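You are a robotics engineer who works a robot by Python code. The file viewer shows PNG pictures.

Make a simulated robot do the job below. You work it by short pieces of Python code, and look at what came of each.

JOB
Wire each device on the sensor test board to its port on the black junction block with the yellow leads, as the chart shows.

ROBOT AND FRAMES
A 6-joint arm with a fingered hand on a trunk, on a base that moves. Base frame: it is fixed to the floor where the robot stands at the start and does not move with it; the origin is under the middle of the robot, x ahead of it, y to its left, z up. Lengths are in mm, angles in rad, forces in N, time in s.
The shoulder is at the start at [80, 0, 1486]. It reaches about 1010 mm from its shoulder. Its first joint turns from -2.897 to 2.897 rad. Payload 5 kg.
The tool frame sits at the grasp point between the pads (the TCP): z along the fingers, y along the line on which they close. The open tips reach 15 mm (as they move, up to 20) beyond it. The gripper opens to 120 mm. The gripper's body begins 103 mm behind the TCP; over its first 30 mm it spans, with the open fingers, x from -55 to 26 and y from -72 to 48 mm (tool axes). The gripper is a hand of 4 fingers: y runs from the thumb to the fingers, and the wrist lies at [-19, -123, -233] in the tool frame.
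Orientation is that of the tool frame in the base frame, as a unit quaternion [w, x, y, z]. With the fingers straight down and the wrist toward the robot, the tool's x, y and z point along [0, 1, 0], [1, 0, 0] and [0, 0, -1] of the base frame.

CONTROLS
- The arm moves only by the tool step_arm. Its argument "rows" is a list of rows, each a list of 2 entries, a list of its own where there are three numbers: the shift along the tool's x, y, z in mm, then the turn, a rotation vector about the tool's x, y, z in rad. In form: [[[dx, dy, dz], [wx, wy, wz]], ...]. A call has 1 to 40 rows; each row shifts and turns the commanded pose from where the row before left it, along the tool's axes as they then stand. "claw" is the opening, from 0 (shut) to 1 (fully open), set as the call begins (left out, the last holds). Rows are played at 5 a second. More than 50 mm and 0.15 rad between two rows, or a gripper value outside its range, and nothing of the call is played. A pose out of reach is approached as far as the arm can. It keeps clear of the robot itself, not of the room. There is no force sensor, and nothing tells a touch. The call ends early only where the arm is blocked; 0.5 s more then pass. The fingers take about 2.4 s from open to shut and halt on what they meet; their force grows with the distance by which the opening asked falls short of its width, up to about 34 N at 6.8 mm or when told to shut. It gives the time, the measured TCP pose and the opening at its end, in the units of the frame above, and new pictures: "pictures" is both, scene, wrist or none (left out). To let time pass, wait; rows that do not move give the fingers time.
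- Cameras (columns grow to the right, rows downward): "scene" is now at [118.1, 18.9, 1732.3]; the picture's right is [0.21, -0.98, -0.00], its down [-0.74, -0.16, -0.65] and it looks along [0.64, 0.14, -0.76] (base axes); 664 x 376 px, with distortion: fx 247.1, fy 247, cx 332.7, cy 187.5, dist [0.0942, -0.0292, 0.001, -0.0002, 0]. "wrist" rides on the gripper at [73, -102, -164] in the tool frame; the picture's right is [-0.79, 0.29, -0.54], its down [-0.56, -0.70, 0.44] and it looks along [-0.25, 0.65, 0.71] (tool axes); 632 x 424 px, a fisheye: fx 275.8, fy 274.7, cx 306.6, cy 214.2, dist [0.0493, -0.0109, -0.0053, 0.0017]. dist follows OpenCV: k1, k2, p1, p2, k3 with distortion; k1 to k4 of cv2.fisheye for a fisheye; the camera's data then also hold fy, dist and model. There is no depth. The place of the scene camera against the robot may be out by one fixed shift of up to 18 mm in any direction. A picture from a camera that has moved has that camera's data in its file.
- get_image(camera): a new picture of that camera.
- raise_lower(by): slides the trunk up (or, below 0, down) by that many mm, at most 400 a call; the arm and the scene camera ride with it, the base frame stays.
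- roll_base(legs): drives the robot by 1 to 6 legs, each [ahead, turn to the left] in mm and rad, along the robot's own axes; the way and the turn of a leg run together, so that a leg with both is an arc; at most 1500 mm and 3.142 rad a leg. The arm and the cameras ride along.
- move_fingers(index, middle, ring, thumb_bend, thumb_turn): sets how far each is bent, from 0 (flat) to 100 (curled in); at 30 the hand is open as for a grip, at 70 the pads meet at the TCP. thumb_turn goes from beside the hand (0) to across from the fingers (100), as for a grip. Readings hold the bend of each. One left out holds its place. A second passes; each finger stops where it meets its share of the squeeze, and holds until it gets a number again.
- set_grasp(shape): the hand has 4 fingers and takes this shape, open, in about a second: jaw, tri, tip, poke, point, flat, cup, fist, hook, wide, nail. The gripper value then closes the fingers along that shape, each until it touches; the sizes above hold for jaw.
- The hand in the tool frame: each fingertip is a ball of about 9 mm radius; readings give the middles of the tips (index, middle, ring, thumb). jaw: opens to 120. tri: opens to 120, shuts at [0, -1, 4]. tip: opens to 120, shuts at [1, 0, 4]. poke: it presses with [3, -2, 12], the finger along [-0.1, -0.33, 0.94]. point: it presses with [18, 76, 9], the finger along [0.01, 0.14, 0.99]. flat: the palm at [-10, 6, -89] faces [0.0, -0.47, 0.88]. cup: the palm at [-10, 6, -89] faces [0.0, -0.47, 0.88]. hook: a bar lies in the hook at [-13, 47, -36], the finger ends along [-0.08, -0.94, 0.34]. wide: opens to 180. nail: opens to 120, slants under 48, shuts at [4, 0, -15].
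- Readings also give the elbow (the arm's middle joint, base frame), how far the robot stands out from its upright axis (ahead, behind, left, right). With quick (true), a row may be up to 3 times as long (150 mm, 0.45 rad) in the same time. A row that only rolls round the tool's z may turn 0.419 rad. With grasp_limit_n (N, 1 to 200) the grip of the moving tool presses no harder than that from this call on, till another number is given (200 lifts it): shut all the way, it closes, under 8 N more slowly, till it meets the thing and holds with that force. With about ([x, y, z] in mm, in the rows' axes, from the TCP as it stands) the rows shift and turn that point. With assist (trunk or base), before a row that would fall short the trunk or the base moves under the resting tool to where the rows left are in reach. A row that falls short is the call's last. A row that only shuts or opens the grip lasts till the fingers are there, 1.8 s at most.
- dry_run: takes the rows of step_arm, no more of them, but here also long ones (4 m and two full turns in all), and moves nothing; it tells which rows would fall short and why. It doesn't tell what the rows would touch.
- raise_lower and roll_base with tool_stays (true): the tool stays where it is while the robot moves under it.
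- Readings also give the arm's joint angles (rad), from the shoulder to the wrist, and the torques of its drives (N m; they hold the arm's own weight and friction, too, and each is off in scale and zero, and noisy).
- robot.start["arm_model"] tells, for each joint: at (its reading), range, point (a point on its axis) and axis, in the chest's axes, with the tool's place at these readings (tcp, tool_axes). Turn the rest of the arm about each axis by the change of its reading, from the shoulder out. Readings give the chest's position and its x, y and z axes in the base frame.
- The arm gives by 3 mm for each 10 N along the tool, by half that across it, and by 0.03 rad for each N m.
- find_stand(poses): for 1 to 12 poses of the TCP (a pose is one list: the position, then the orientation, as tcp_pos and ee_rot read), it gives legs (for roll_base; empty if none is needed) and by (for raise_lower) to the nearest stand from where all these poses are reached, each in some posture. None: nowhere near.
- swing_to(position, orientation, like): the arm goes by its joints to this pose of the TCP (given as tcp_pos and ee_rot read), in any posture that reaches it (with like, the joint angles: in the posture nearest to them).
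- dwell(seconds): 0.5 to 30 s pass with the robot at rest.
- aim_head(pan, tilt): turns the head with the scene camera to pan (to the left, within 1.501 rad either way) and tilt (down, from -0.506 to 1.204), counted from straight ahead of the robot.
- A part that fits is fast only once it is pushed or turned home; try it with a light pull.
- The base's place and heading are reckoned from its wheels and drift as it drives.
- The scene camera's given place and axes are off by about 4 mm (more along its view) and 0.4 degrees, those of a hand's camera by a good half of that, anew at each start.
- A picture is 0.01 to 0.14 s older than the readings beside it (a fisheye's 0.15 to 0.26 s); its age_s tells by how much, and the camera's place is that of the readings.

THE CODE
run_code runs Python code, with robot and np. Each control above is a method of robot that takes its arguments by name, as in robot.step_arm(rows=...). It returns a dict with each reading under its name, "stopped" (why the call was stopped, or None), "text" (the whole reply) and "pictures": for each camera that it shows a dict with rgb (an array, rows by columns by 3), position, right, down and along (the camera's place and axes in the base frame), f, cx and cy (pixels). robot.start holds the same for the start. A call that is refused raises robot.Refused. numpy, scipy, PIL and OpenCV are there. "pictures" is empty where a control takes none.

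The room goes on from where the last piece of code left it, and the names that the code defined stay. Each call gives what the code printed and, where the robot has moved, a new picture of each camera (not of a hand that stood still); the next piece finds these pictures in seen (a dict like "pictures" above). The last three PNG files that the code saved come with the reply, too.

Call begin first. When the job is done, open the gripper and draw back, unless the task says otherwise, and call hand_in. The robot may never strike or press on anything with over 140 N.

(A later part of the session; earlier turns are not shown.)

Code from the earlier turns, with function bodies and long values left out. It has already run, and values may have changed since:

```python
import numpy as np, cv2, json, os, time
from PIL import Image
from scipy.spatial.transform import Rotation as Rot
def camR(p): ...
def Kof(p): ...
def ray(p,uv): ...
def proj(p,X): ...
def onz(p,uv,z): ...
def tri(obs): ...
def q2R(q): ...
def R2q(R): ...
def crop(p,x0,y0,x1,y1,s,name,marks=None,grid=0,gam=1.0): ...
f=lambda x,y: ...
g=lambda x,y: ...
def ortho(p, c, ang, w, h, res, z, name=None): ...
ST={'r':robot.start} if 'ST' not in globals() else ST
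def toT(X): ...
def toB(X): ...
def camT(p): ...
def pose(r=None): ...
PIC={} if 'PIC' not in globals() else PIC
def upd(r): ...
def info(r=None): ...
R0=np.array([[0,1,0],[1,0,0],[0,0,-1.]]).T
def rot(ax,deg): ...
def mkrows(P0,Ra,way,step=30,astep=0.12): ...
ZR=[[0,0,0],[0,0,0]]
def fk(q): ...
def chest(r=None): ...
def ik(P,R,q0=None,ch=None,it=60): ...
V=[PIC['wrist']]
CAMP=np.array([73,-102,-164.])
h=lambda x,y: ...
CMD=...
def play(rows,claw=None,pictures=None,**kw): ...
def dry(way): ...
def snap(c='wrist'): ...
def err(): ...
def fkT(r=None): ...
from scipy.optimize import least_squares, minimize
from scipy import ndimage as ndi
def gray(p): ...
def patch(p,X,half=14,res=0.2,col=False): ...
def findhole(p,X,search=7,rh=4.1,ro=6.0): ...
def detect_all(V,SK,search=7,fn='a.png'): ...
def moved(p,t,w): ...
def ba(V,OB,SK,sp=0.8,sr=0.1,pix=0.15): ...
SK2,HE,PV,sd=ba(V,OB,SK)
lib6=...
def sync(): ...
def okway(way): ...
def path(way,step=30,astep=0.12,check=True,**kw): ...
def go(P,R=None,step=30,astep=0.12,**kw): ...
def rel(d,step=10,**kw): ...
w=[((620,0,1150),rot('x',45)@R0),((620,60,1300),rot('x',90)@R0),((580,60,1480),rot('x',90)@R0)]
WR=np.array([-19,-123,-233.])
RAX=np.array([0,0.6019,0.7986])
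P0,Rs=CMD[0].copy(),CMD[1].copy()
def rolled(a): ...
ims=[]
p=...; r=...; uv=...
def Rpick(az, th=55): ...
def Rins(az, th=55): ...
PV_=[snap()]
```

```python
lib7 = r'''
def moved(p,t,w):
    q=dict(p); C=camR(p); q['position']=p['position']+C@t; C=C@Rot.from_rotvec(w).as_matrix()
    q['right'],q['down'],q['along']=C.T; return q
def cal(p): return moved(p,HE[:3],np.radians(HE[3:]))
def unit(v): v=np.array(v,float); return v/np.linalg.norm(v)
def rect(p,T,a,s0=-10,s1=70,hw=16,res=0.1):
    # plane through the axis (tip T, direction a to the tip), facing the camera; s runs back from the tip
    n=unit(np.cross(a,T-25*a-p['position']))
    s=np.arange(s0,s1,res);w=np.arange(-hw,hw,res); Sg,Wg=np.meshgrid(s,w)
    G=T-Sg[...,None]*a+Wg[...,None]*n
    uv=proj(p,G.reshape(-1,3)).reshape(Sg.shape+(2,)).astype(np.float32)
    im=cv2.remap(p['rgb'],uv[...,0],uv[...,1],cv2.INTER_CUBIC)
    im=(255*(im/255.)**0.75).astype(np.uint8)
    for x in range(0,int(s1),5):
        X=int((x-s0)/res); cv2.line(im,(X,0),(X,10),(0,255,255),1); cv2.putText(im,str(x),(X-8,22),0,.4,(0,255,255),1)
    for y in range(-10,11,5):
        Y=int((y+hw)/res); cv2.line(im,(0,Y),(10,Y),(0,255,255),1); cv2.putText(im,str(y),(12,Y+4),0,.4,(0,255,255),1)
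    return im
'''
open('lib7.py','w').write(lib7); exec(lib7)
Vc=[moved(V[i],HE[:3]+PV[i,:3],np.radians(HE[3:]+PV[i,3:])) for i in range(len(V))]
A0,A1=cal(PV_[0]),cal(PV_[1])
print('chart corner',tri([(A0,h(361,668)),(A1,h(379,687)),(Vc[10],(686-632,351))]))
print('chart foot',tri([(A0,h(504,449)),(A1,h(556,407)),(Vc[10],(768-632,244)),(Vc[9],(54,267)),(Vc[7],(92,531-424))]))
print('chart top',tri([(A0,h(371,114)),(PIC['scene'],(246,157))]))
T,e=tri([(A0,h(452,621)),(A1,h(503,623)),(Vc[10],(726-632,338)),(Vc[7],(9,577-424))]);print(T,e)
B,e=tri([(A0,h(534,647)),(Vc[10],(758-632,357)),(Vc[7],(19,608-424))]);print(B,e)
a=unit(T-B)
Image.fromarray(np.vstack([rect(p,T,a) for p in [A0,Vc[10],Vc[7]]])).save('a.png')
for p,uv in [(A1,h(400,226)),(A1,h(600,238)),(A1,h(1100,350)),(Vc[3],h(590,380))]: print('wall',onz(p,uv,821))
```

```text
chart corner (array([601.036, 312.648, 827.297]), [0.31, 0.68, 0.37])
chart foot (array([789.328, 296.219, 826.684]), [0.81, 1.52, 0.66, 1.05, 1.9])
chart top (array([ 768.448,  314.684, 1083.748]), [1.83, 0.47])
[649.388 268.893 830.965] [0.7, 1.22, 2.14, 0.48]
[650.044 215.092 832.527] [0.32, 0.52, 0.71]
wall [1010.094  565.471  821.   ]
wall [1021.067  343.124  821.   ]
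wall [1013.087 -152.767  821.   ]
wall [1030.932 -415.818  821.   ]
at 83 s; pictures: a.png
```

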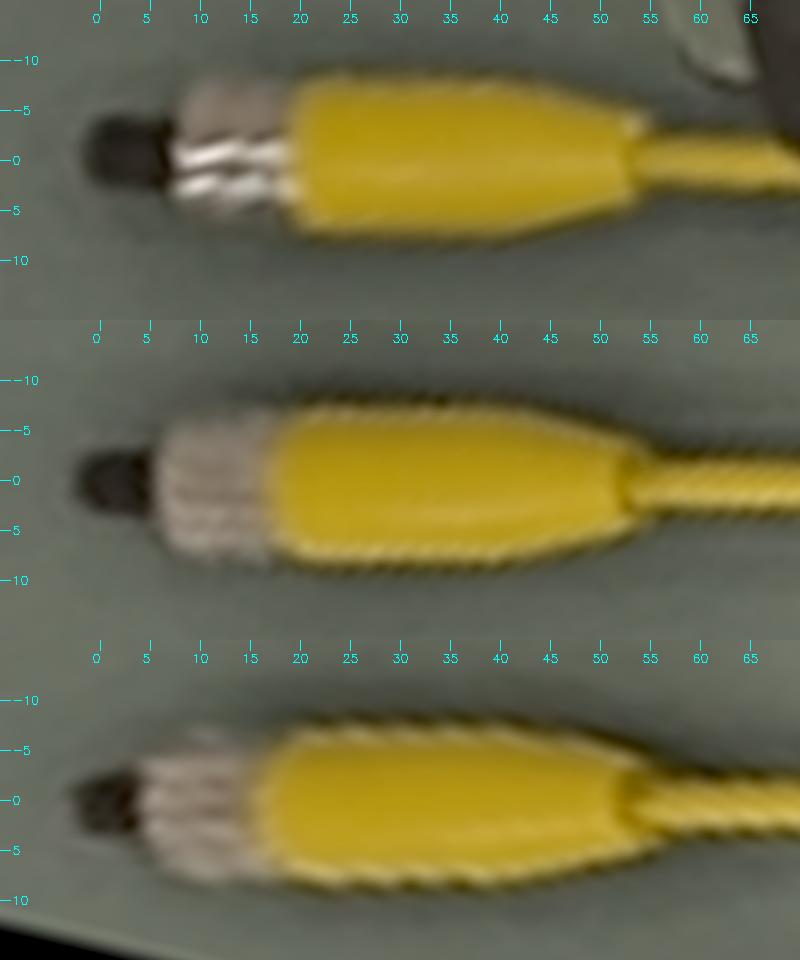

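```python
lib8 = r'''
GEO=dict(rp=3.8,sp=9.5,rc=7.0,sc=21.0,ry=7.8,st=41.0,se=55.0,re=4.3) if 'GEO' not in globals() else GEO
def chans(p):
    if 'ch' not in p:
        f=p['rgb'].astype(np.float32); Y=np.clip(np.minimum(f[...,0],f[...,1]*1.25)-f[...,2]*1.25,-20,None)
        L=f.mean(2); p['ch']={'Y':Y,'D':-np.minimum(L,110),'L':L,'C':np.clip(f[...,0]-f[...,1],-12,22)}
    return p['ch']
def samp(im,uv):
    uv=np.array(uv,np.float32); sh=uv.shape[:-1]; uv=uv.reshape(1,-1,2)
    return ndi.map_coordinates(im,[uv[0,:,1],uv[0,:,0]],order=1,mode='nearest').reshape(sh)
FE=[('ys',s,g) for s in np.arange(23,54,1.5) for g in (-1,1)]+[('yc',0,f) for f in np.radians(np.arange(-54,55,12))]+[('ps',s,g) for s in np.arange(2,7.1,0.8) for g in (-1,1)]+[('pe',0,f) for f in np.radians(np.arange(-40,41,10))]+[('pc',0,f) for f in np.radians(np.arange(-20,21,10))]+[('cs',s,g) for s in np.arange(12,19.1,1.4) for g in (-1,1)]
def fpoints(p,T,a,G=None):
    G=G or GEO
    v=p['position']-(T-15*a); front=v@a>0; e=unit(v-(v@a)*a); n=np.cross(a,e); X=[];D=[]
    for k,s,g in FE:
        if k=='ys':
            r=G['ry'] if s<=G['st'] else G['ry']+(G['re']-G['ry'])*(s-G['st'])/(G['se']-G['st'])
            X.append(T-s*a+g*r*n);D.append(g*n)
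        elif k=='ps': X.append(T-s*a+g*G['rp']*n);D.append(g*n)
        elif k=='cs': X.append(T-s*a+g*G['rc']*n);D.append(g*n)
        elif k=='yc': X.append(T-G['sc']*a+(G['rc']+0.3)*(np.cos(g)*e+np.sin(g)*n));D.append(a)
        elif k=='pe': X.append(T+(G['rp']-0.4)*((-1 if front else 1)*np.cos(g)*e+np.sin(g)*n));D.append(a)
        elif k=='pc':
            r=G['rp'] if front else G['rc']-0.5
            X.append(T-G['sp']*a+r*(np.cos(g)*e+np.sin(g)*n));D.append(-a)
    return np.array(X),np.array(D)
def edges(p,T,a,rng=3.0,skip=(),G=None):
    X,D=fpoints(p,T,a,G); m=proj(p,X); n=proj(p,X+0.1*D)-m; n/=np.linalg.norm(n,axis=1)[:,None]
    ch=chans(p); t=np.arange(-rng-2.5,rng+2.51,0.1); out=[]
    for i,(k,s,g) in enumerate(FE):
        if k in skip: continue
        c={'y':'Y','p':'D','c':'C'}[k[0]]; uv=m[i]+t[:,None]*n[i]
        f=samp(ch[c],uv); gr=-ndi.gaussian_filter1d(f,6,order=1)*10
        ok=np.abs(t)<=rng; j=np.argmax(np.where(ok,gr,-1e9))
        if abs(t[j])>rng-0.15: continue
        fi,fo=f[max(0,j-20)],f[min(len(f)-1,j+20)]
        if c=='Y' and (fi<45 or fo>0.45*fi): continue
        if c=='D' and (fi<-50 or fi-fo<18): continue
        if c=='C' and (fi<5 or fo>0): continue
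        out.append((i,uv[j],n[i],0.5 if c=='C' else 1.0))
    return out
def edge_res(p,T,a,E,G=None):
    if not E: return np.zeros(0)
    X,_=fpoints(p,T,a,G); idx=[e[0] for e in E]; m=proj(p,X[idx])
    return np.einsum('ij,ij->i',m-np.array([e[1] for e in E]),np.array([e[2] for e in E]))*np.array([e[3] for e in E])
def fitplug(ps,model,x0,prior=None,rngs=(5,3,2,1.5),skip=()):
    x=np.array(x0,float)
    for rng in rngs:
        Es=[edges(p,*model(x),rng,skip) for p in ps]
        f=lambda x:np.concatenate([edge_res(p,*model(x),E)/0.3 for p,E in zip(ps,Es)]+([prior(x)] if prior else [(x-np.array(x0))/50]))
        s=least_squares(f,x,loss='cauchy',f_scale=1.5 if rng<3 else 4); x=s.x
    n=sum(len(E) for E in Es)
    return x,Es,(n,float(np.round(np.median(np.abs(s.fun[:n]))*0.3,2)) if n else None)
def avec(az,el=0):
    az,el=np.radians(az),np.radians(el); return np.array([np.cos(az)*np.cos(el),np.sin(az)*np.cos(el),np.sin(el)])
def showfit(p,T,a,E=None,half=45,s=7,extra=None,gam=0.7,c0=20):
    c=proj(p,T-c0*a); x0=int(np.clip(c[0]-half,0,632-2*half));y0=int(np.clip(c[1]-half,0,424-2*half))
    im=crop(p,x0,y0,x0+2*half,y0+2*half,s,None,gam=gam).copy()
    px=lambda m:(int((m[0]-x0+.5)*s),int((m[1]-y0+.5)*s))
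    for m in proj(p,fpoints(p,T,a)[0]): cv2.circle(im,px(m),1,(255,0,255),-1)
    for e in (E or []): cv2.circle(im,px(e[1]),1,(0,255,255),-1)
    if extra is not None:
        for m in proj(p,np.array(extra).reshape(-1,3)): cv2.circle(im,px(m),1,(0,255,0),-1)
    return im
def save(name,*ims): Image.fromarray(np.hstack(ims)).save(name)
'''
open('lib8.py','w').write(lib8); exec(lib8)
m5=lambda x:(x[:3],avec(x[3],x[4]))
sets=[([A0,Vc[10],Vc[7],A1],[649.4,269.9,832,90.7,0])]
T2=onz(Vc[4],(261,308),832);B2=onz(Vc[4],(206,276),832);print(T2,B2)
sets.append(([Vc[4],Vc[5],Vc[0]],[*T2,np.degrees(np.arctan2(*(T2-B2)[1::-1])),0]))
T2=onz(Vc[5],(155,408),832);B2=onz(Vc[5],(110,388),832);print(T2,B2)
sets.append(([Vc[5],Vc[12],Vc[4]],[*T2,np.degrees(np.arctan2(*(T2-B2)[1::-1])),0]))
FIT=[]
for (ps,x0),fn in zip(sets,'abc'):
    x,Es,q=fitplug(ps,m5,x0); print(x,q); FIT.append((ps,x,Es))
    save(fn+'.png',*[showfit(p,*m5(x),E,half=40,s=6,c0=27) for p,E in zip(ps,Es)])
```

```text
[ 655.568 -371.253  832.   ] [ 654.869 -318.458  832.   ]
[ 578.315 -220.553  832.   ] [ 574.219 -168.644  832.   ]
[649.943 268.855 831.588  90.012   1.827] (277, 0.26)
[ 656.595 -371.94   828.972  -89.444    3.166] (229, 0.25)
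[ 577.766 -221.778  831.493  -87.927    5.747] (241, 0.39)
at 83 s; pictures: a.png, b.png, c.png
```

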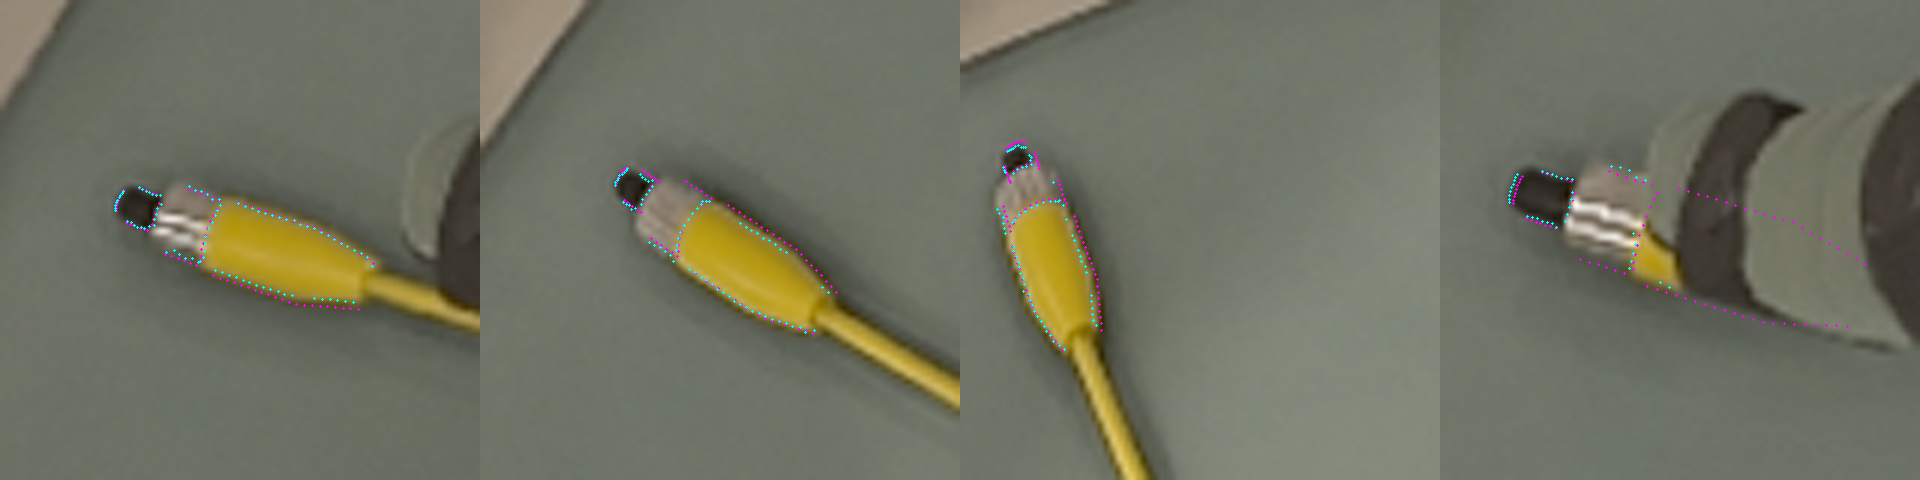

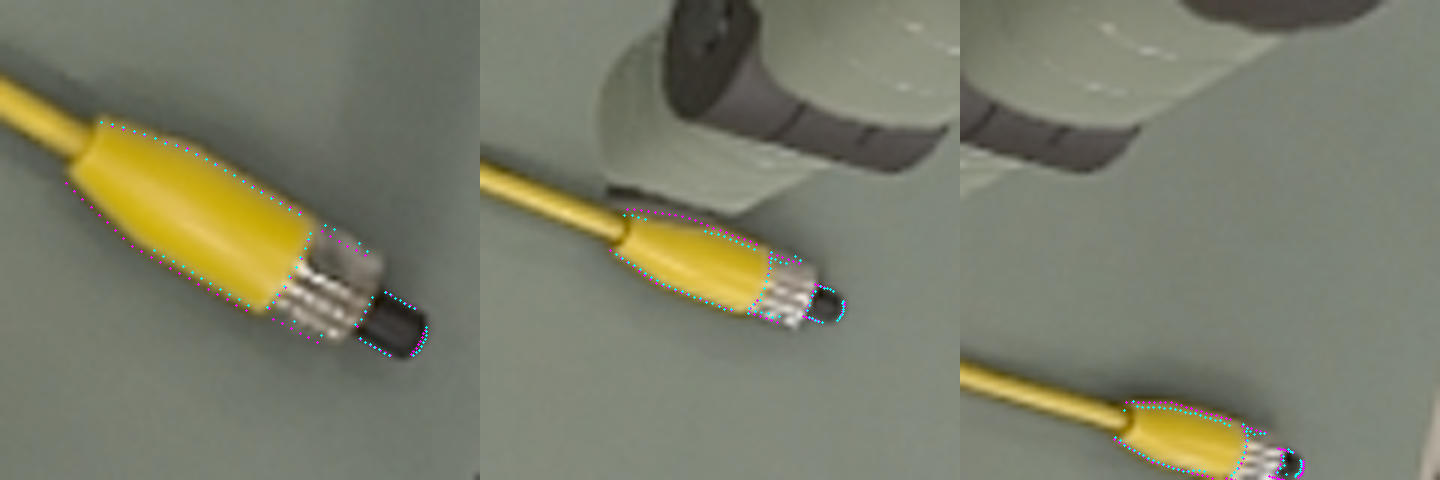

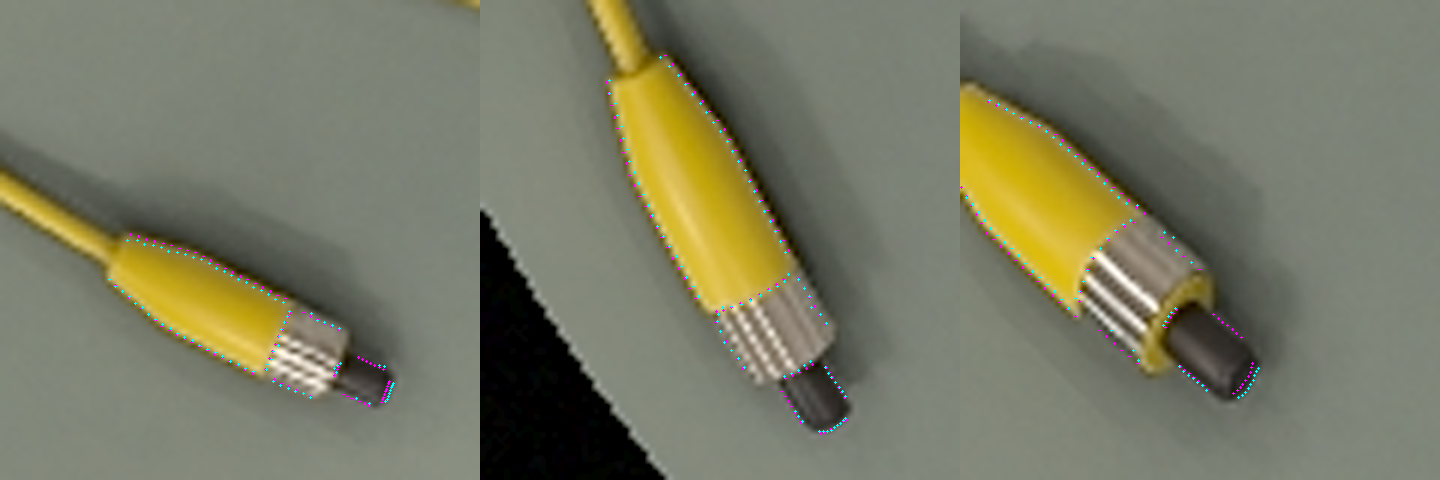

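```python
keys=['rp','sp','rc','sc','ry','st','re']
nv=sum(len(f[0]) for f in FIT)
x=np.r_[[GEO[k] for k in keys],np.concatenate([f[1] for f in FIT]),np.zeros(3*nv)]
def unpack(x):
    G=dict(GEO);G.update(zip(keys,x[:7])); out=[];j=0
    for i,f in enumerate(FIT):
        for p in f[0]:
            out.append((p,x[7+5*i:10+5*i]+x[22+3*j:25+3*j],avec(*x[10+5*i:12+5*i])));j+=1
    return G,out
for it in range(3):
    G,o=unpack(x); Es=[edges(p,T,a,2,G=G) for p,T,a in o]
    def f(x):
        G,o=unpack(x); return np.concatenate([edge_res(p,T,a,E,G)/0.3 for (p,T,a),E in zip(o,Es)]+[x[22:]/0.25])
    s_=least_squares(f,x,loss='soft_l1');x=s_.x
print(dict(zip(keys,x[:7].round(2))),np.median(np.abs(s_.fun))*0.3);print(x[7:22].reshape(3,5));print(x[22:].reshape(-1,3))
GEO.update(zip(keys,x[:7]))
G,o=unpack(x)
save('a.png',*[showfit(*o[i],Es[i],half=40,s=7,c0=27) for i in (4,8,9)])
```

```text
{'rp': np.float64(3.72), 'sp': np.float64(10.48), 'rc': np.float64(6.85), 'sc': np.float64(22.02), 'ry': np.float64(7.17), 'st': np.float64(40.28), 're': np.float64(4.01)} 0.10683680721683564
[[ 649.852  269.988  829.575   89.994   -1.866]
 [ 656.663 -371.97   828.474  -88.382   -1.808]
 [ 577.703 -222.164  830.127  -88.271   -0.875]]
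[[ 0.63  -0.269  0.009]
 [-0.716  0.104 -0.012]
 [-0.799 -0.039 -0.089]
 [ 0.979  0.144  0.092]
 [ 0.111 -0.152  0.194]
 [-0.161 -0.069 -0.006]
 [ 0.034  0.317 -0.182]
 [ 0.012 -0.012  0.033]
 [ 0.067  0.241  0.   ]
 [-0.08  -0.212 -0.033]]
at 83 s; pictures: a.png
```

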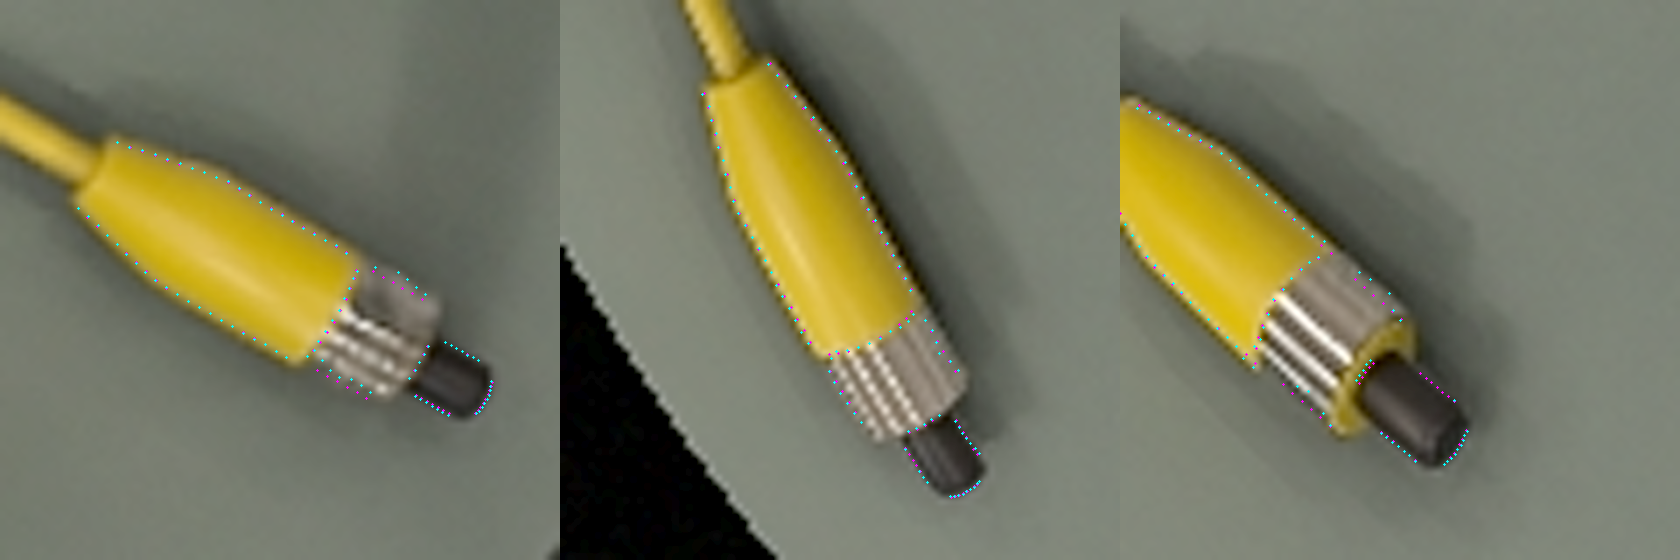

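```python
allv=V+PV_
CAM0=np.mean([v['R'].T@(v['position']-v['tcp']) for v in allv],0); CAMR=Rot.from_matrix([v['R'].T@camR(v) for v in allv]).mean().as_matrix()
print(CAM0,np.std([v['R'].T@(v['position']-v['tcp']) for v in allv],0), np.degrees(np.std([Rot.from_matrix(CAMR.T@v['R'].T@camR(v)).as_rotvec() for v in allv],0)))
lib9 = r'''
PINCH=np.array([0.8,0,4.3]); ZT=823.0; ZP=830.3
# the calibrated camera in the tool frame
CAMC=CAM0+CAMR@HE[:3]; CAMRC=CAMR@Rot.from_rotvec(np.radians(HE[3:])).as_matrix()
def toolcam(p):
    q=dict(p); q['position']=CAMC.copy(); q['right'],q['down'],q['along']=CAMRC.T; return q
def look():
    p=snap(); C=camR(p); R=Rot.from_matrix([C@CAMR.T,p['R']]).mean().as_matrix()
    P=(p['position']-R@CAM0+p['tcp'])/2
    q=dict(p); q['P']=P; q['R']=R; q['position']=P+R@CAMC; q['right'],q['down'],q['along']=(R@CAMRC).T
    chans(q); gray(q); ALL.append(q); return q
def status():
    r=ST['r']; e=err(); print('t',r['time_s'],'cmd',CMD[0],'err',e[0],e[1],'open',r['opening'],'tips',r['fingertips'][0],r['fingertips'][3],'tq',r['joint torques'])
ALL=[] if 'ALL' not in globals() else ALL
def flatplug(p,T,az,rngs=(5,3,2,1.5)):
    m=lambda x:(np.array([x[0],x[1],ZP-0.7]),avec(x[2],-1.3))
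    x,Es,q=fitplug([p],m,[T[0],T[1],az],rngs=rngs); return m(x)[0],m(x)[1],x[2],Es[0],q
'''
open('lib9.py','w').write(lib9); exec(lib9)
R=Rpick(90); G=np.array([650,239,833.])
go(G-R@PINCH+[0,0,25],R,step=15,claw=0.28); status()
rel([0,0,-17],step=6); p=look(); status()
T,a,az,E,q=flatplug(p,(650,270),90); print(T,az,q,'pinch',p['P']+p['R']@PINCH)
save('a.png',showfit(p,T,a,E,half=60))
```

```text
[  72.385 -101.955 -164.657] [1.314 1.183 1.157] [0.094 0.11  0.085]
t 84.0 cmd [650.    235.878 861.063] err [-3.325  1.335  2.037] [0.256 0.29  0.004] open 32.4 tips [0.9, 25.9, 5.0] [-0.4, -26.7, 3.9] tq [2.66, 13.79, 2.32, 9.27, 1.27, 2.15, -0.13]
t 84.8 cmd [650.    235.878 844.063] err [-1.171  1.39   0.737] [0.276 0.261 0.093] open 32.4 tips [0.9, 25.9, 5.0] [-0.4, -26.7, 3.9] tq [3.04, 13.55, 2.33, 9.33, 1.24, 1.95, -0.09]
[649.186 268.857 829.6  ] 89.97129205774502 (74, 0.16) pinch [648.978 240.637 841.222]
at 85 s; pictures: scene, wrist, a.png
```

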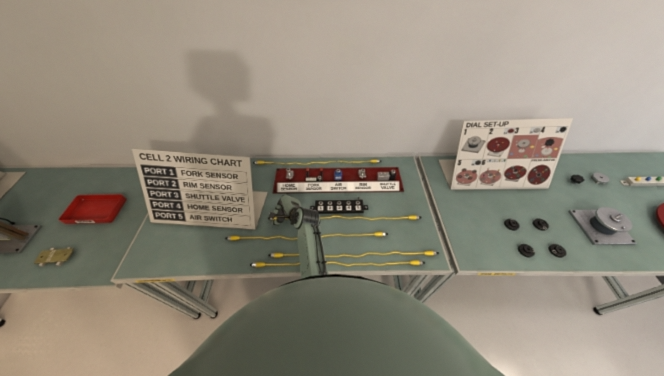

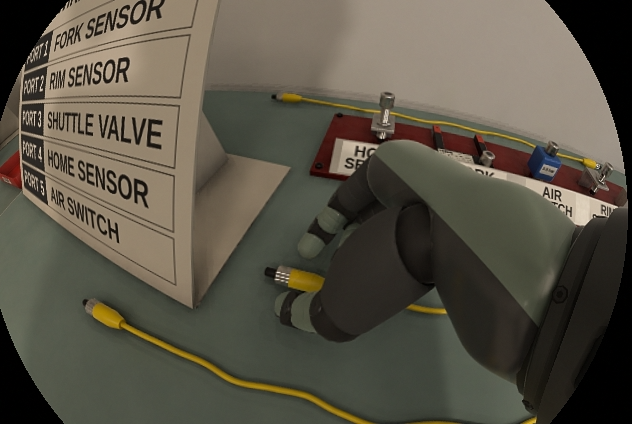

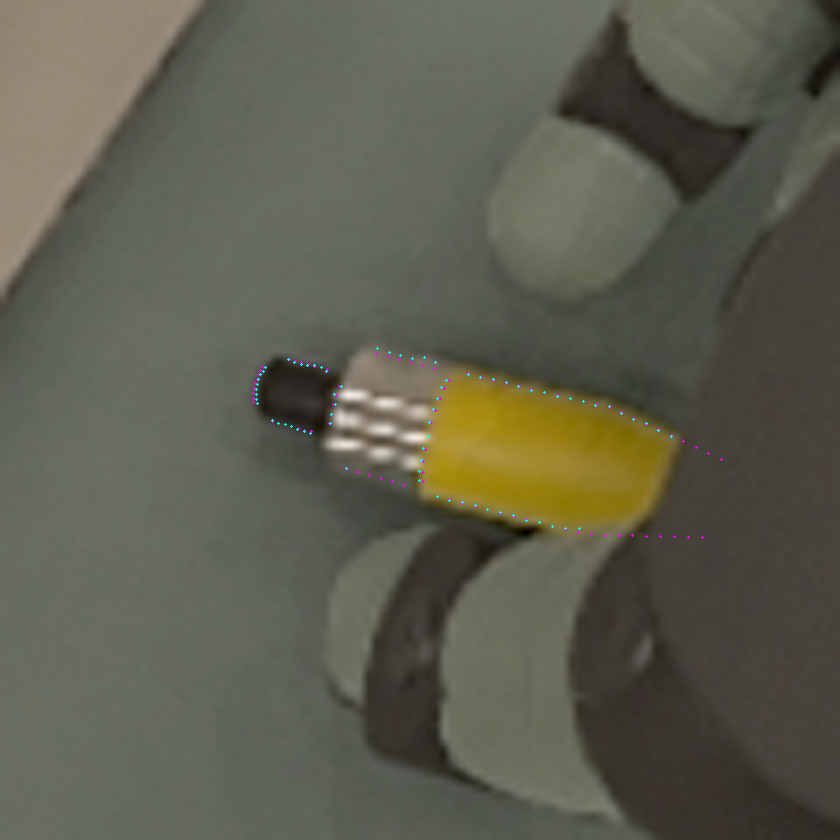

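```python
rel([0.5,-2,-4],step=4)
for i in range(4):
    p=look(); T,a,az,E,q=flatplug(p,(650,270),90); print('pinch',p['P']+p['R']@PINCH,'tip px',proj(p,T),'rel',T-(p['P']+p['R']@PINCH)); status()
    if i<3: rel([0,0,-2])
save('a.png',showfit(p,T,a,E,half=60))
```

```text
pinch [649.248 238.545 838.181] tip px [261.882 266.852] rel [ 1.203 31.171 -8.581]
t 85.6 cmd [650.5   233.878 840.063] err [-1.557  1.108  0.837] [0.256 0.29  0.004] open 32.4 tips [0.9, 25.9, 5.0] [-0.4, -26.7, 3.9] tq [2.71, 13.61, 2.16, 9.13, 1.26, 1.76, -0.15]
pinch [648.06  237.932 835.242] tip px [261.16  265.249] rel [ 0.842 31.203 -5.642]
t 86.1 cmd [650.5   233.878 838.063] err [-2.961  0.775 -0.463] [0.256 0.29  0.004] open 32.4 tips [0.9, 25.9, 5.0] [-0.4, -26.7, 3.9] tq [2.68, 14.31, 2.31, 8.94, 1.42, 1.93, -0.18]
pinch [647.715 237.717 834.006] tip px [261.097 263.916] rel [ 1.335 31.257 -4.406]
t 86.7 cmd [650.5   233.878 836.063] err [-2.422  0.788  0.237] [0.256 0.29  0.004] open 32.4 tips [0.9, 25.9, 5.0] [-0.4, -26.7, 3.9] tq [2.59, 13.99, 2.16, 8.61, 1.36, 1.97, -0.22]
pinch [648.866 237.468 833.183] tip px [260.959 263.589] rel [ 1.128 31.174 -3.583]
t 87.1 cmd [650.5   233.878 834.063] err [-1.554  0.253  1.637] [0.256 0.29  0.004] open 32.5 tips [0.9, 25.9, 5.0] [-0.4, -26.7, 3.9] tq [2.83, 13.41, 2.35, 7.98, 1.17, 1.74, -0.24]
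at 87 s; pictures: scene, wrist, a.png
```

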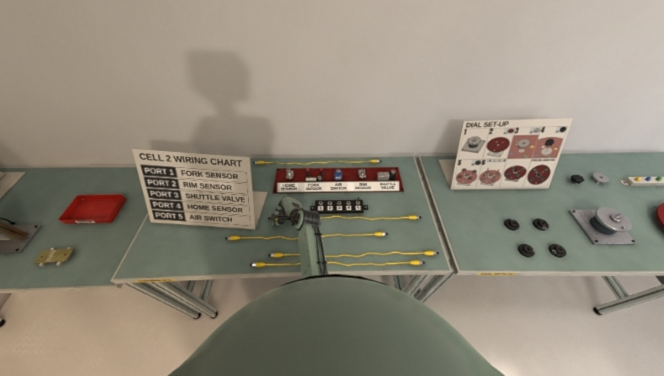

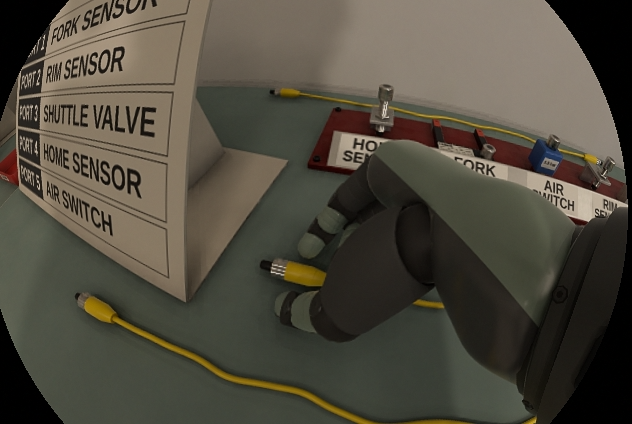

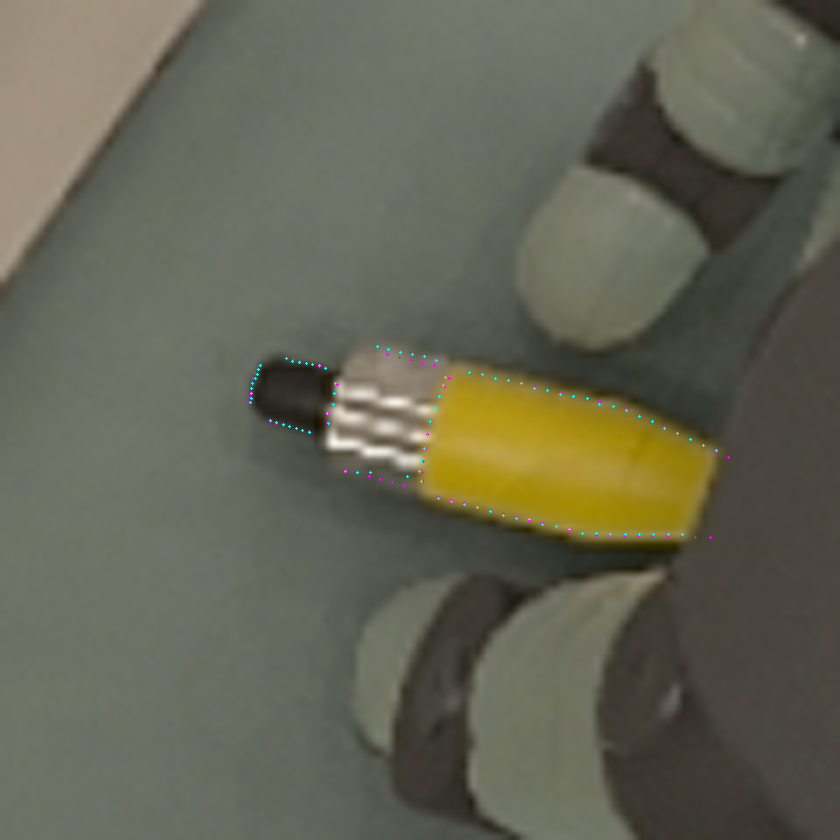

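```python
rel([0.8,0,0.8])
r=play([ZR],claw=0.0,grasp_limit_n=15); play([ZR]*3); p1=look(); status()
T1,a1,az,E1,q=flatplug(p1,(650,270),90); print(T1,az,q,'tool',p1['R'].T@(T1-p1['P']),p1['R'].T@a1)
rel([0,0,25],step=5); p2=look(); status()
Tt=p1['R'].T@(T1-p1['P']); at=p1['R'].T@a1
save('a.png',showfit(p1,T1,a1,E1,half=50),showfit(toolcam(p2),Tt,at,half=50))
```

```text
t 90.1 cmd [651.3   233.878 834.863] err [-1.986 -1.056  5.137] [ 0.174 -0.167 -0.14 ] open 8.7 tips [4.4, 7.9, 3.5] [3.3, -7.0, 1.3] tq [2.74, 9.92, 2.22, 5.9, -0.16, 0.77, -0.37]
[645.157 269.025 829.6  ] 97.53999273419032 (39, 0.19) tool [22.767 -4.786 28.935] [ 0.797 -0.133  0.589]
t 91.6 cmd [651.3   233.878 859.863] err [-2.413  0.382  0.837] [ 0.03   0.041 -0.173] open 0.0 tips [1.7, 11.5, 6.3] [-0.7, -6.4, 4.7] tq [2.66, 13.89, 2.28, 8.88, 1.42, 1.97, -0.21]
at 92 s; pictures: scene, wrist, a.png
```

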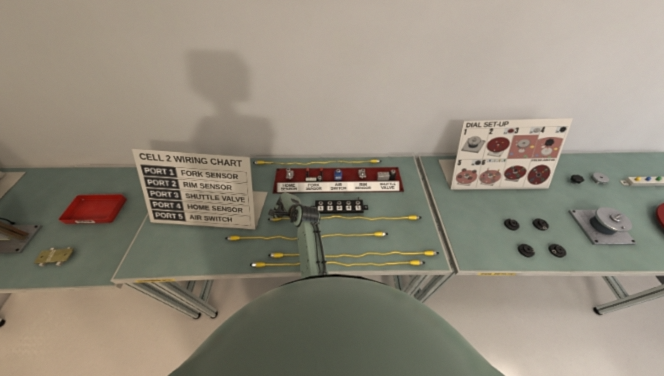

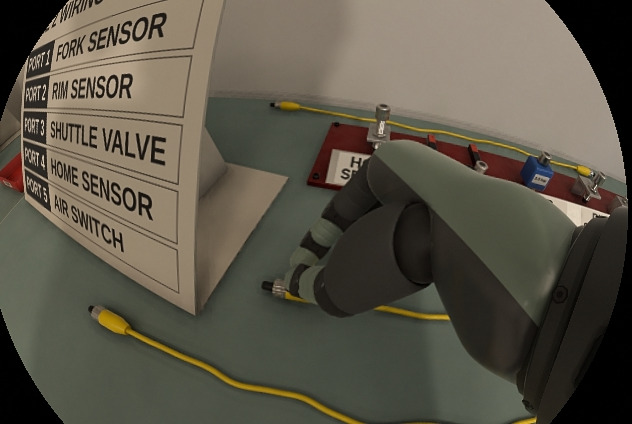

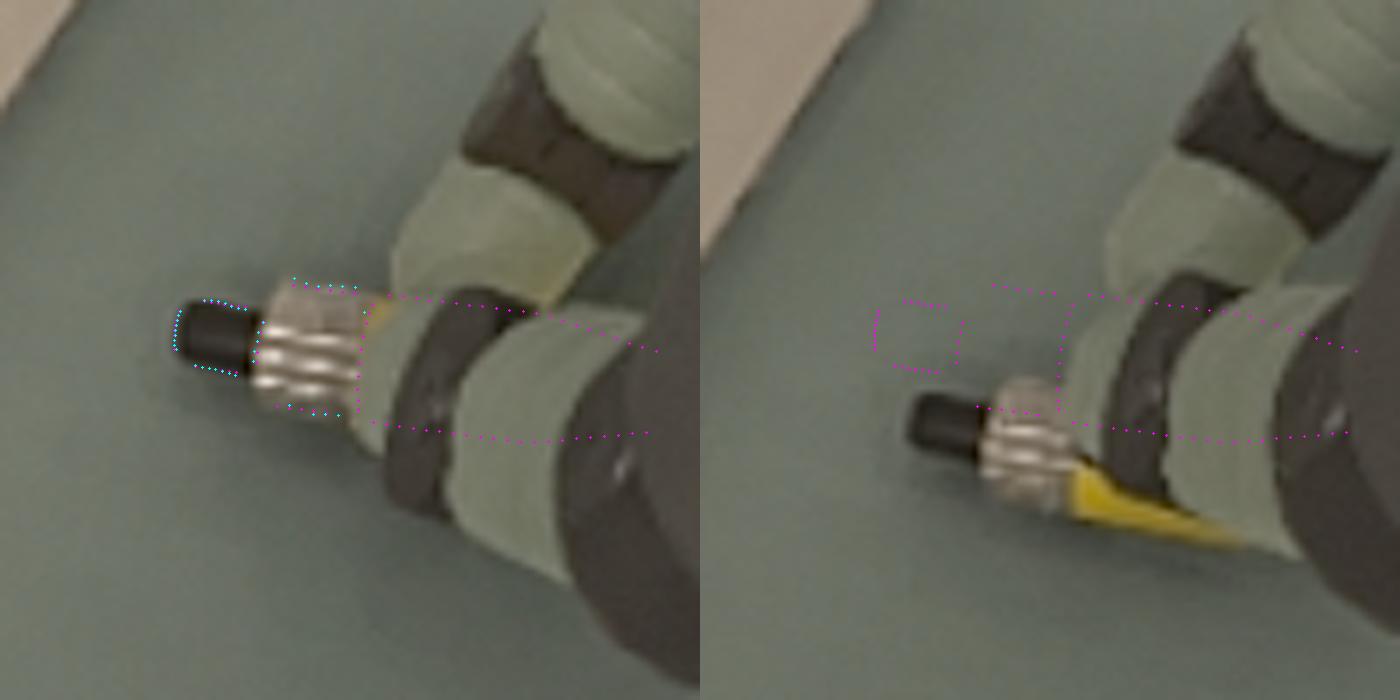

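```python
play([ZR],claw=0.3)
rel([0,-20,70],step=20)
r=upd(robot.set_grasp(shape='nail')); ims=[]
for c in [0.45,0.35,0.28,0.21,0.13,0.0]:
    r=play([ZR],claw=c); play([ZR]*2); r=ST['r']; print(c,r['opening'],r['bend'],r['fingertips'])
    p=toolcam(look()); ims.append(crop(p,250,190,400,370,3,None,marks=[proj(p,np.array(t)) for t in r['fingertips']],gam=0.7))
Image.fromarray(np.vstack([np.hstack(ims[:3]),np.hstack(ims[3:])])).save('a.png')
```

```text
0.45 54.0 [59.0, 93.0, 95.0, 41.0, 100.0] [[2.3, 35.8, -9.5], [-12.3, -3.9, -55.7], [-32.2, -8.2, -66.0], [1.4, -37.3, -10.6]]
0.35 42.5 [66.0, 93.0, 95.0, 48.0, 100.0] [[2.9, 30.6, -14.6], [-12.3, -3.9, -55.7], [-32.9, -8.6, -65.1], [3.1, -30.3, -16.5]]
0.28 33.1 [70.0, 93.0, 95.0, 48.0, 100.0] [[3.9, 26.7, -15.2], [-12.3, -4.2, -56.4], [-32.7, -8.1, -64.7], [1.9, -26.4, -16.3]]
0.21 26.1 [72.0, 93.0, 95.0, 48.0, 100.0] [[3.2, 21.7, -14.9], [-12.5, -4.3, -56.6], [-32.8, -8.6, -64.5], [2.7, -21.6, -17.5]]
0.13 13.6 [73.0, 93.0, 95.0, 48.0, 100.0] [[5.4, 16.9, -14.4], [-11.9, -3.7, -55.4], [-33.6, -7.6, -66.8], [3.1, -18.4, -17.1]]
0.0 0.0 [76.0, 100.0, 100.0, 54.0, 100.0] [[6.2, 5.6, -14.6], [-10.9, -4.3, -68.3], [-33.3, -6.6, -77.0], [1.5, -6.6, -16.6]]
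at 107 s; pictures: scene, wrist, a.png
```

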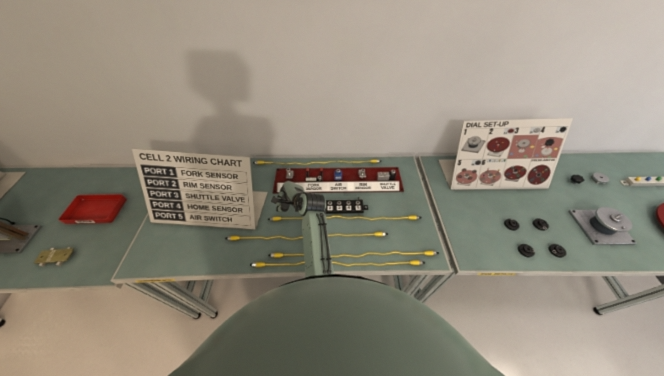

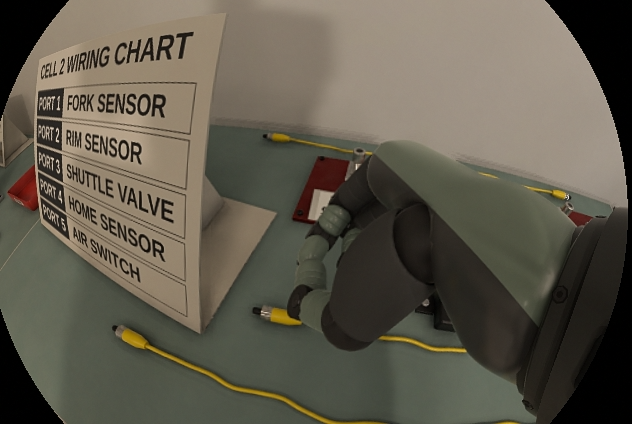

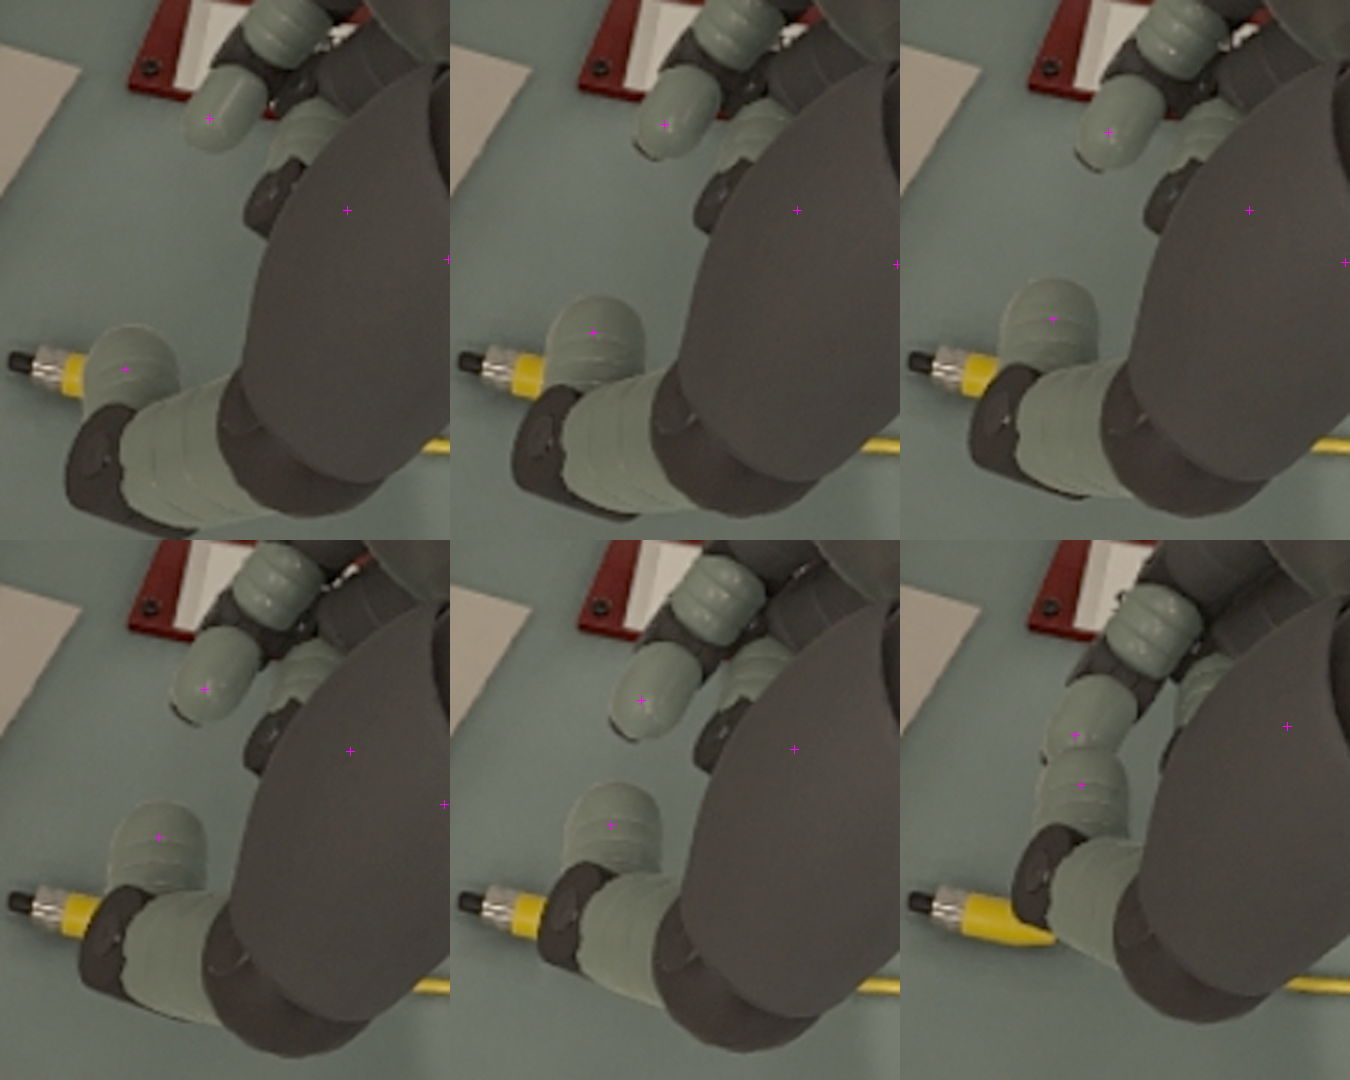

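```python
lib10 = r'''
def force(r=None,ref=None):
    # rough outside force on the tool from the change in joint torques against a reference reading
    r=r or ST['r']; c,C=chest(r); p,R,pts,axs=fk(np.array(r['joint angles']))
    J=np.cross(axs,p-pts)/1000; d=np.array(r['joint torques'])-np.array(ref)
    w=1/np.array([.15,.3,9,.2,.1,.1,.06])
    return -C@np.linalg.lstsq(J*w[:,None],d*w,rcond=None)[0]
def tq(n=3):
    return np.mean([robot.dwell(seconds=0.5)['joint torques'] for i in range(n)],0)
def over(T,az,s=31,h=25,th=55,pin=None):
    R=Rpick(az,th); G=np.array([T[0],T[1],833.3+h])-s*avec(az)
    return G-R@(PINCH if pin is None else pin),R
'''
open('lib10.py','w').write(lib10); exec(lib10)
r=upd(robot.set_grasp(shape='tip')); play([ZR],claw=0.27,grasp_limit_n=200)
p=look(); T,a,az,E,q=flatplug(p,onz(p,(253,310),829.6),95,rngs=(6,5,3,2,1.5)); print(T,az,q)
go(*over(T,az,h=9),step=15); p=look(); T,a,az,E,q=flatplug(p,T,az); d=T-31*avec(az)-(p['P']+p['R']@PINCH); print(T,az,q,d)
t0=tq(); print(t0,[robot.dwell(seconds=0.5)['joint torques'] for i in range(3)])
save('a.png',showfit(p,T,a,E,half=60))
```

```text
[645.513 269.525 829.6  ] 93.78391595887628 (71, 0.1)
[644.221 269.591 829.6  ] 94.45516334365068 (81, 0.1) [  1.076  -0.138 -13.089]
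[ 2.663 13.82   2.173  8.947  1.43   1.707 -0.15 ] [[2.77, 14.03, 2.13, 9.17, 1.45, 1.68, -0.15], [2.66, 14.06, 2.4, 8.97, 1.44, 1.73, -0.16], [2.69, 13.81, 2.2, 8.78, 1.48, 1.7, -0.14]]
at 115 s; pictures: scene, wrist, a.png
```

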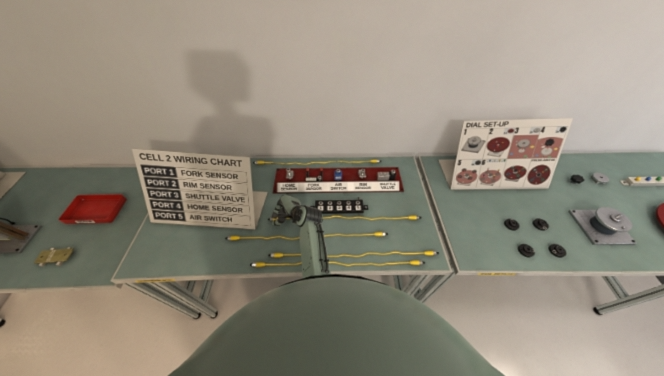

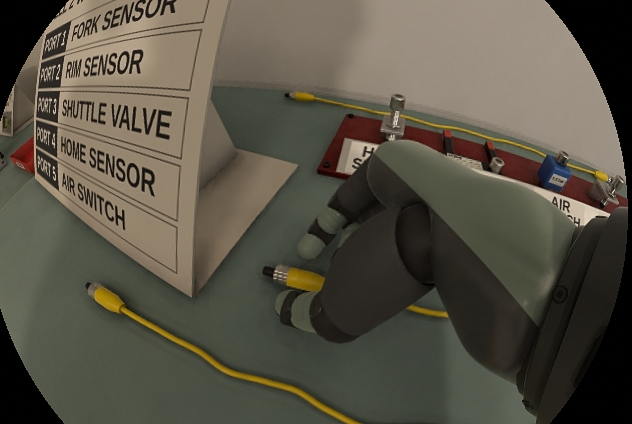

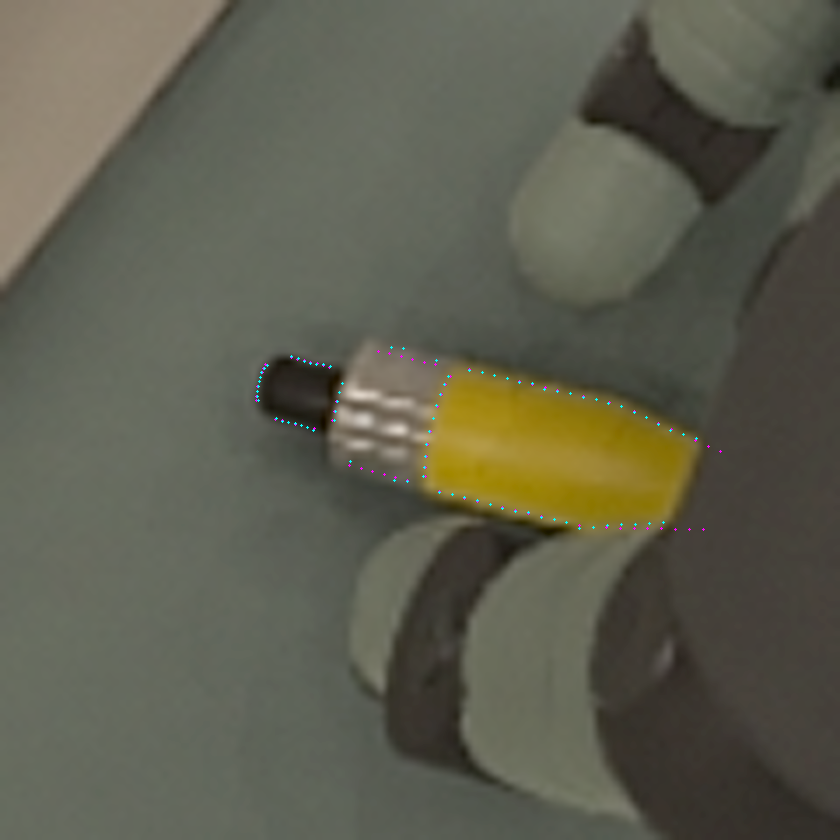

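```python
rel([d[0],d[1],-6],step=4); play([ZR],claw=0.2,grasp_limit_n=5)
for i in range(5):
    rel([0,0,-1.5]); F=force(ref=t0); p=look(); print(CMD[0][2],F,(p['P']+p['R']@PINCH)[2],ST['r']['fingertips'][0],ST['r']['fingertips'][3])
    if F[2]>2.0: break
T,a,az,E,q=flatplug(p,T,az); ims=[showfit(p,T,a,E,half=45,s=6)]; print(T-31*avec(az)-(p['P']+p['R']@PINCH))
for c in [0.14,0.09]:
    play([ZR]*3,claw=c); p=look(); status(); print(force(ref=t0),ST['r']['bend']); ims.append(showfit(p,T,a,half=45,s=6))
save('a.png',*ims)
```

```text
837.8634926413621 [-0.671 -0.314  0.112] 836.8250831340737 [1.2, 20.4, 5.3] [0.4, -22.0, 3.1]
836.3634926413621 [-0.878 -0.617  0.371] 834.8576228717307 [1.1, 21.1, 5.3] [0.4, -22.0, 3.1]
834.8634926413621 [ 0.693  0.253 -0.04 ] 832.9164376893154 [1.1, 21.1, 5.3] [0.4, -22.0, 3.1]
833.3634926413621 [-0.492 -0.443  3.226] 832.5953812738104 [1.1, 21.1, 5.3] [1.2, -21.4, 3.6]
[ 1.121  0.235 -2.995]
t 120.7 cmd [648.84  235.34  833.363] err [-3.551  0.147  0.537] [ 0.09   0.018 -0.067] open 16.8 tips [1.4, 15.3, 5.1] [2.3, -16.2, 2.5] tq [2.62, 13.15, 1.95, 7.95, 1.05, 1.06, -0.26]
[1.357 0.525 1.108] [65.0, 99.0, 100.0, 64.0, 100.0]
t 121.9 cmd [648.84  235.34  833.363] err [-3.937 -0.03   0.837] [ 0.112  0.171 -0.019] open 11.6 tips [2.1, 13.7, 4.8] [2.0, -14.9, 2.7] tq [2.68, 12.92, 2.27, 7.69, 0.92, 1.48, -0.27]
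[-0.976 -0.311  3.285] [67.0, 99.0, 100.0, 66.0, 100.0]
at 122 s; pictures: scene, wrist, a.png
```

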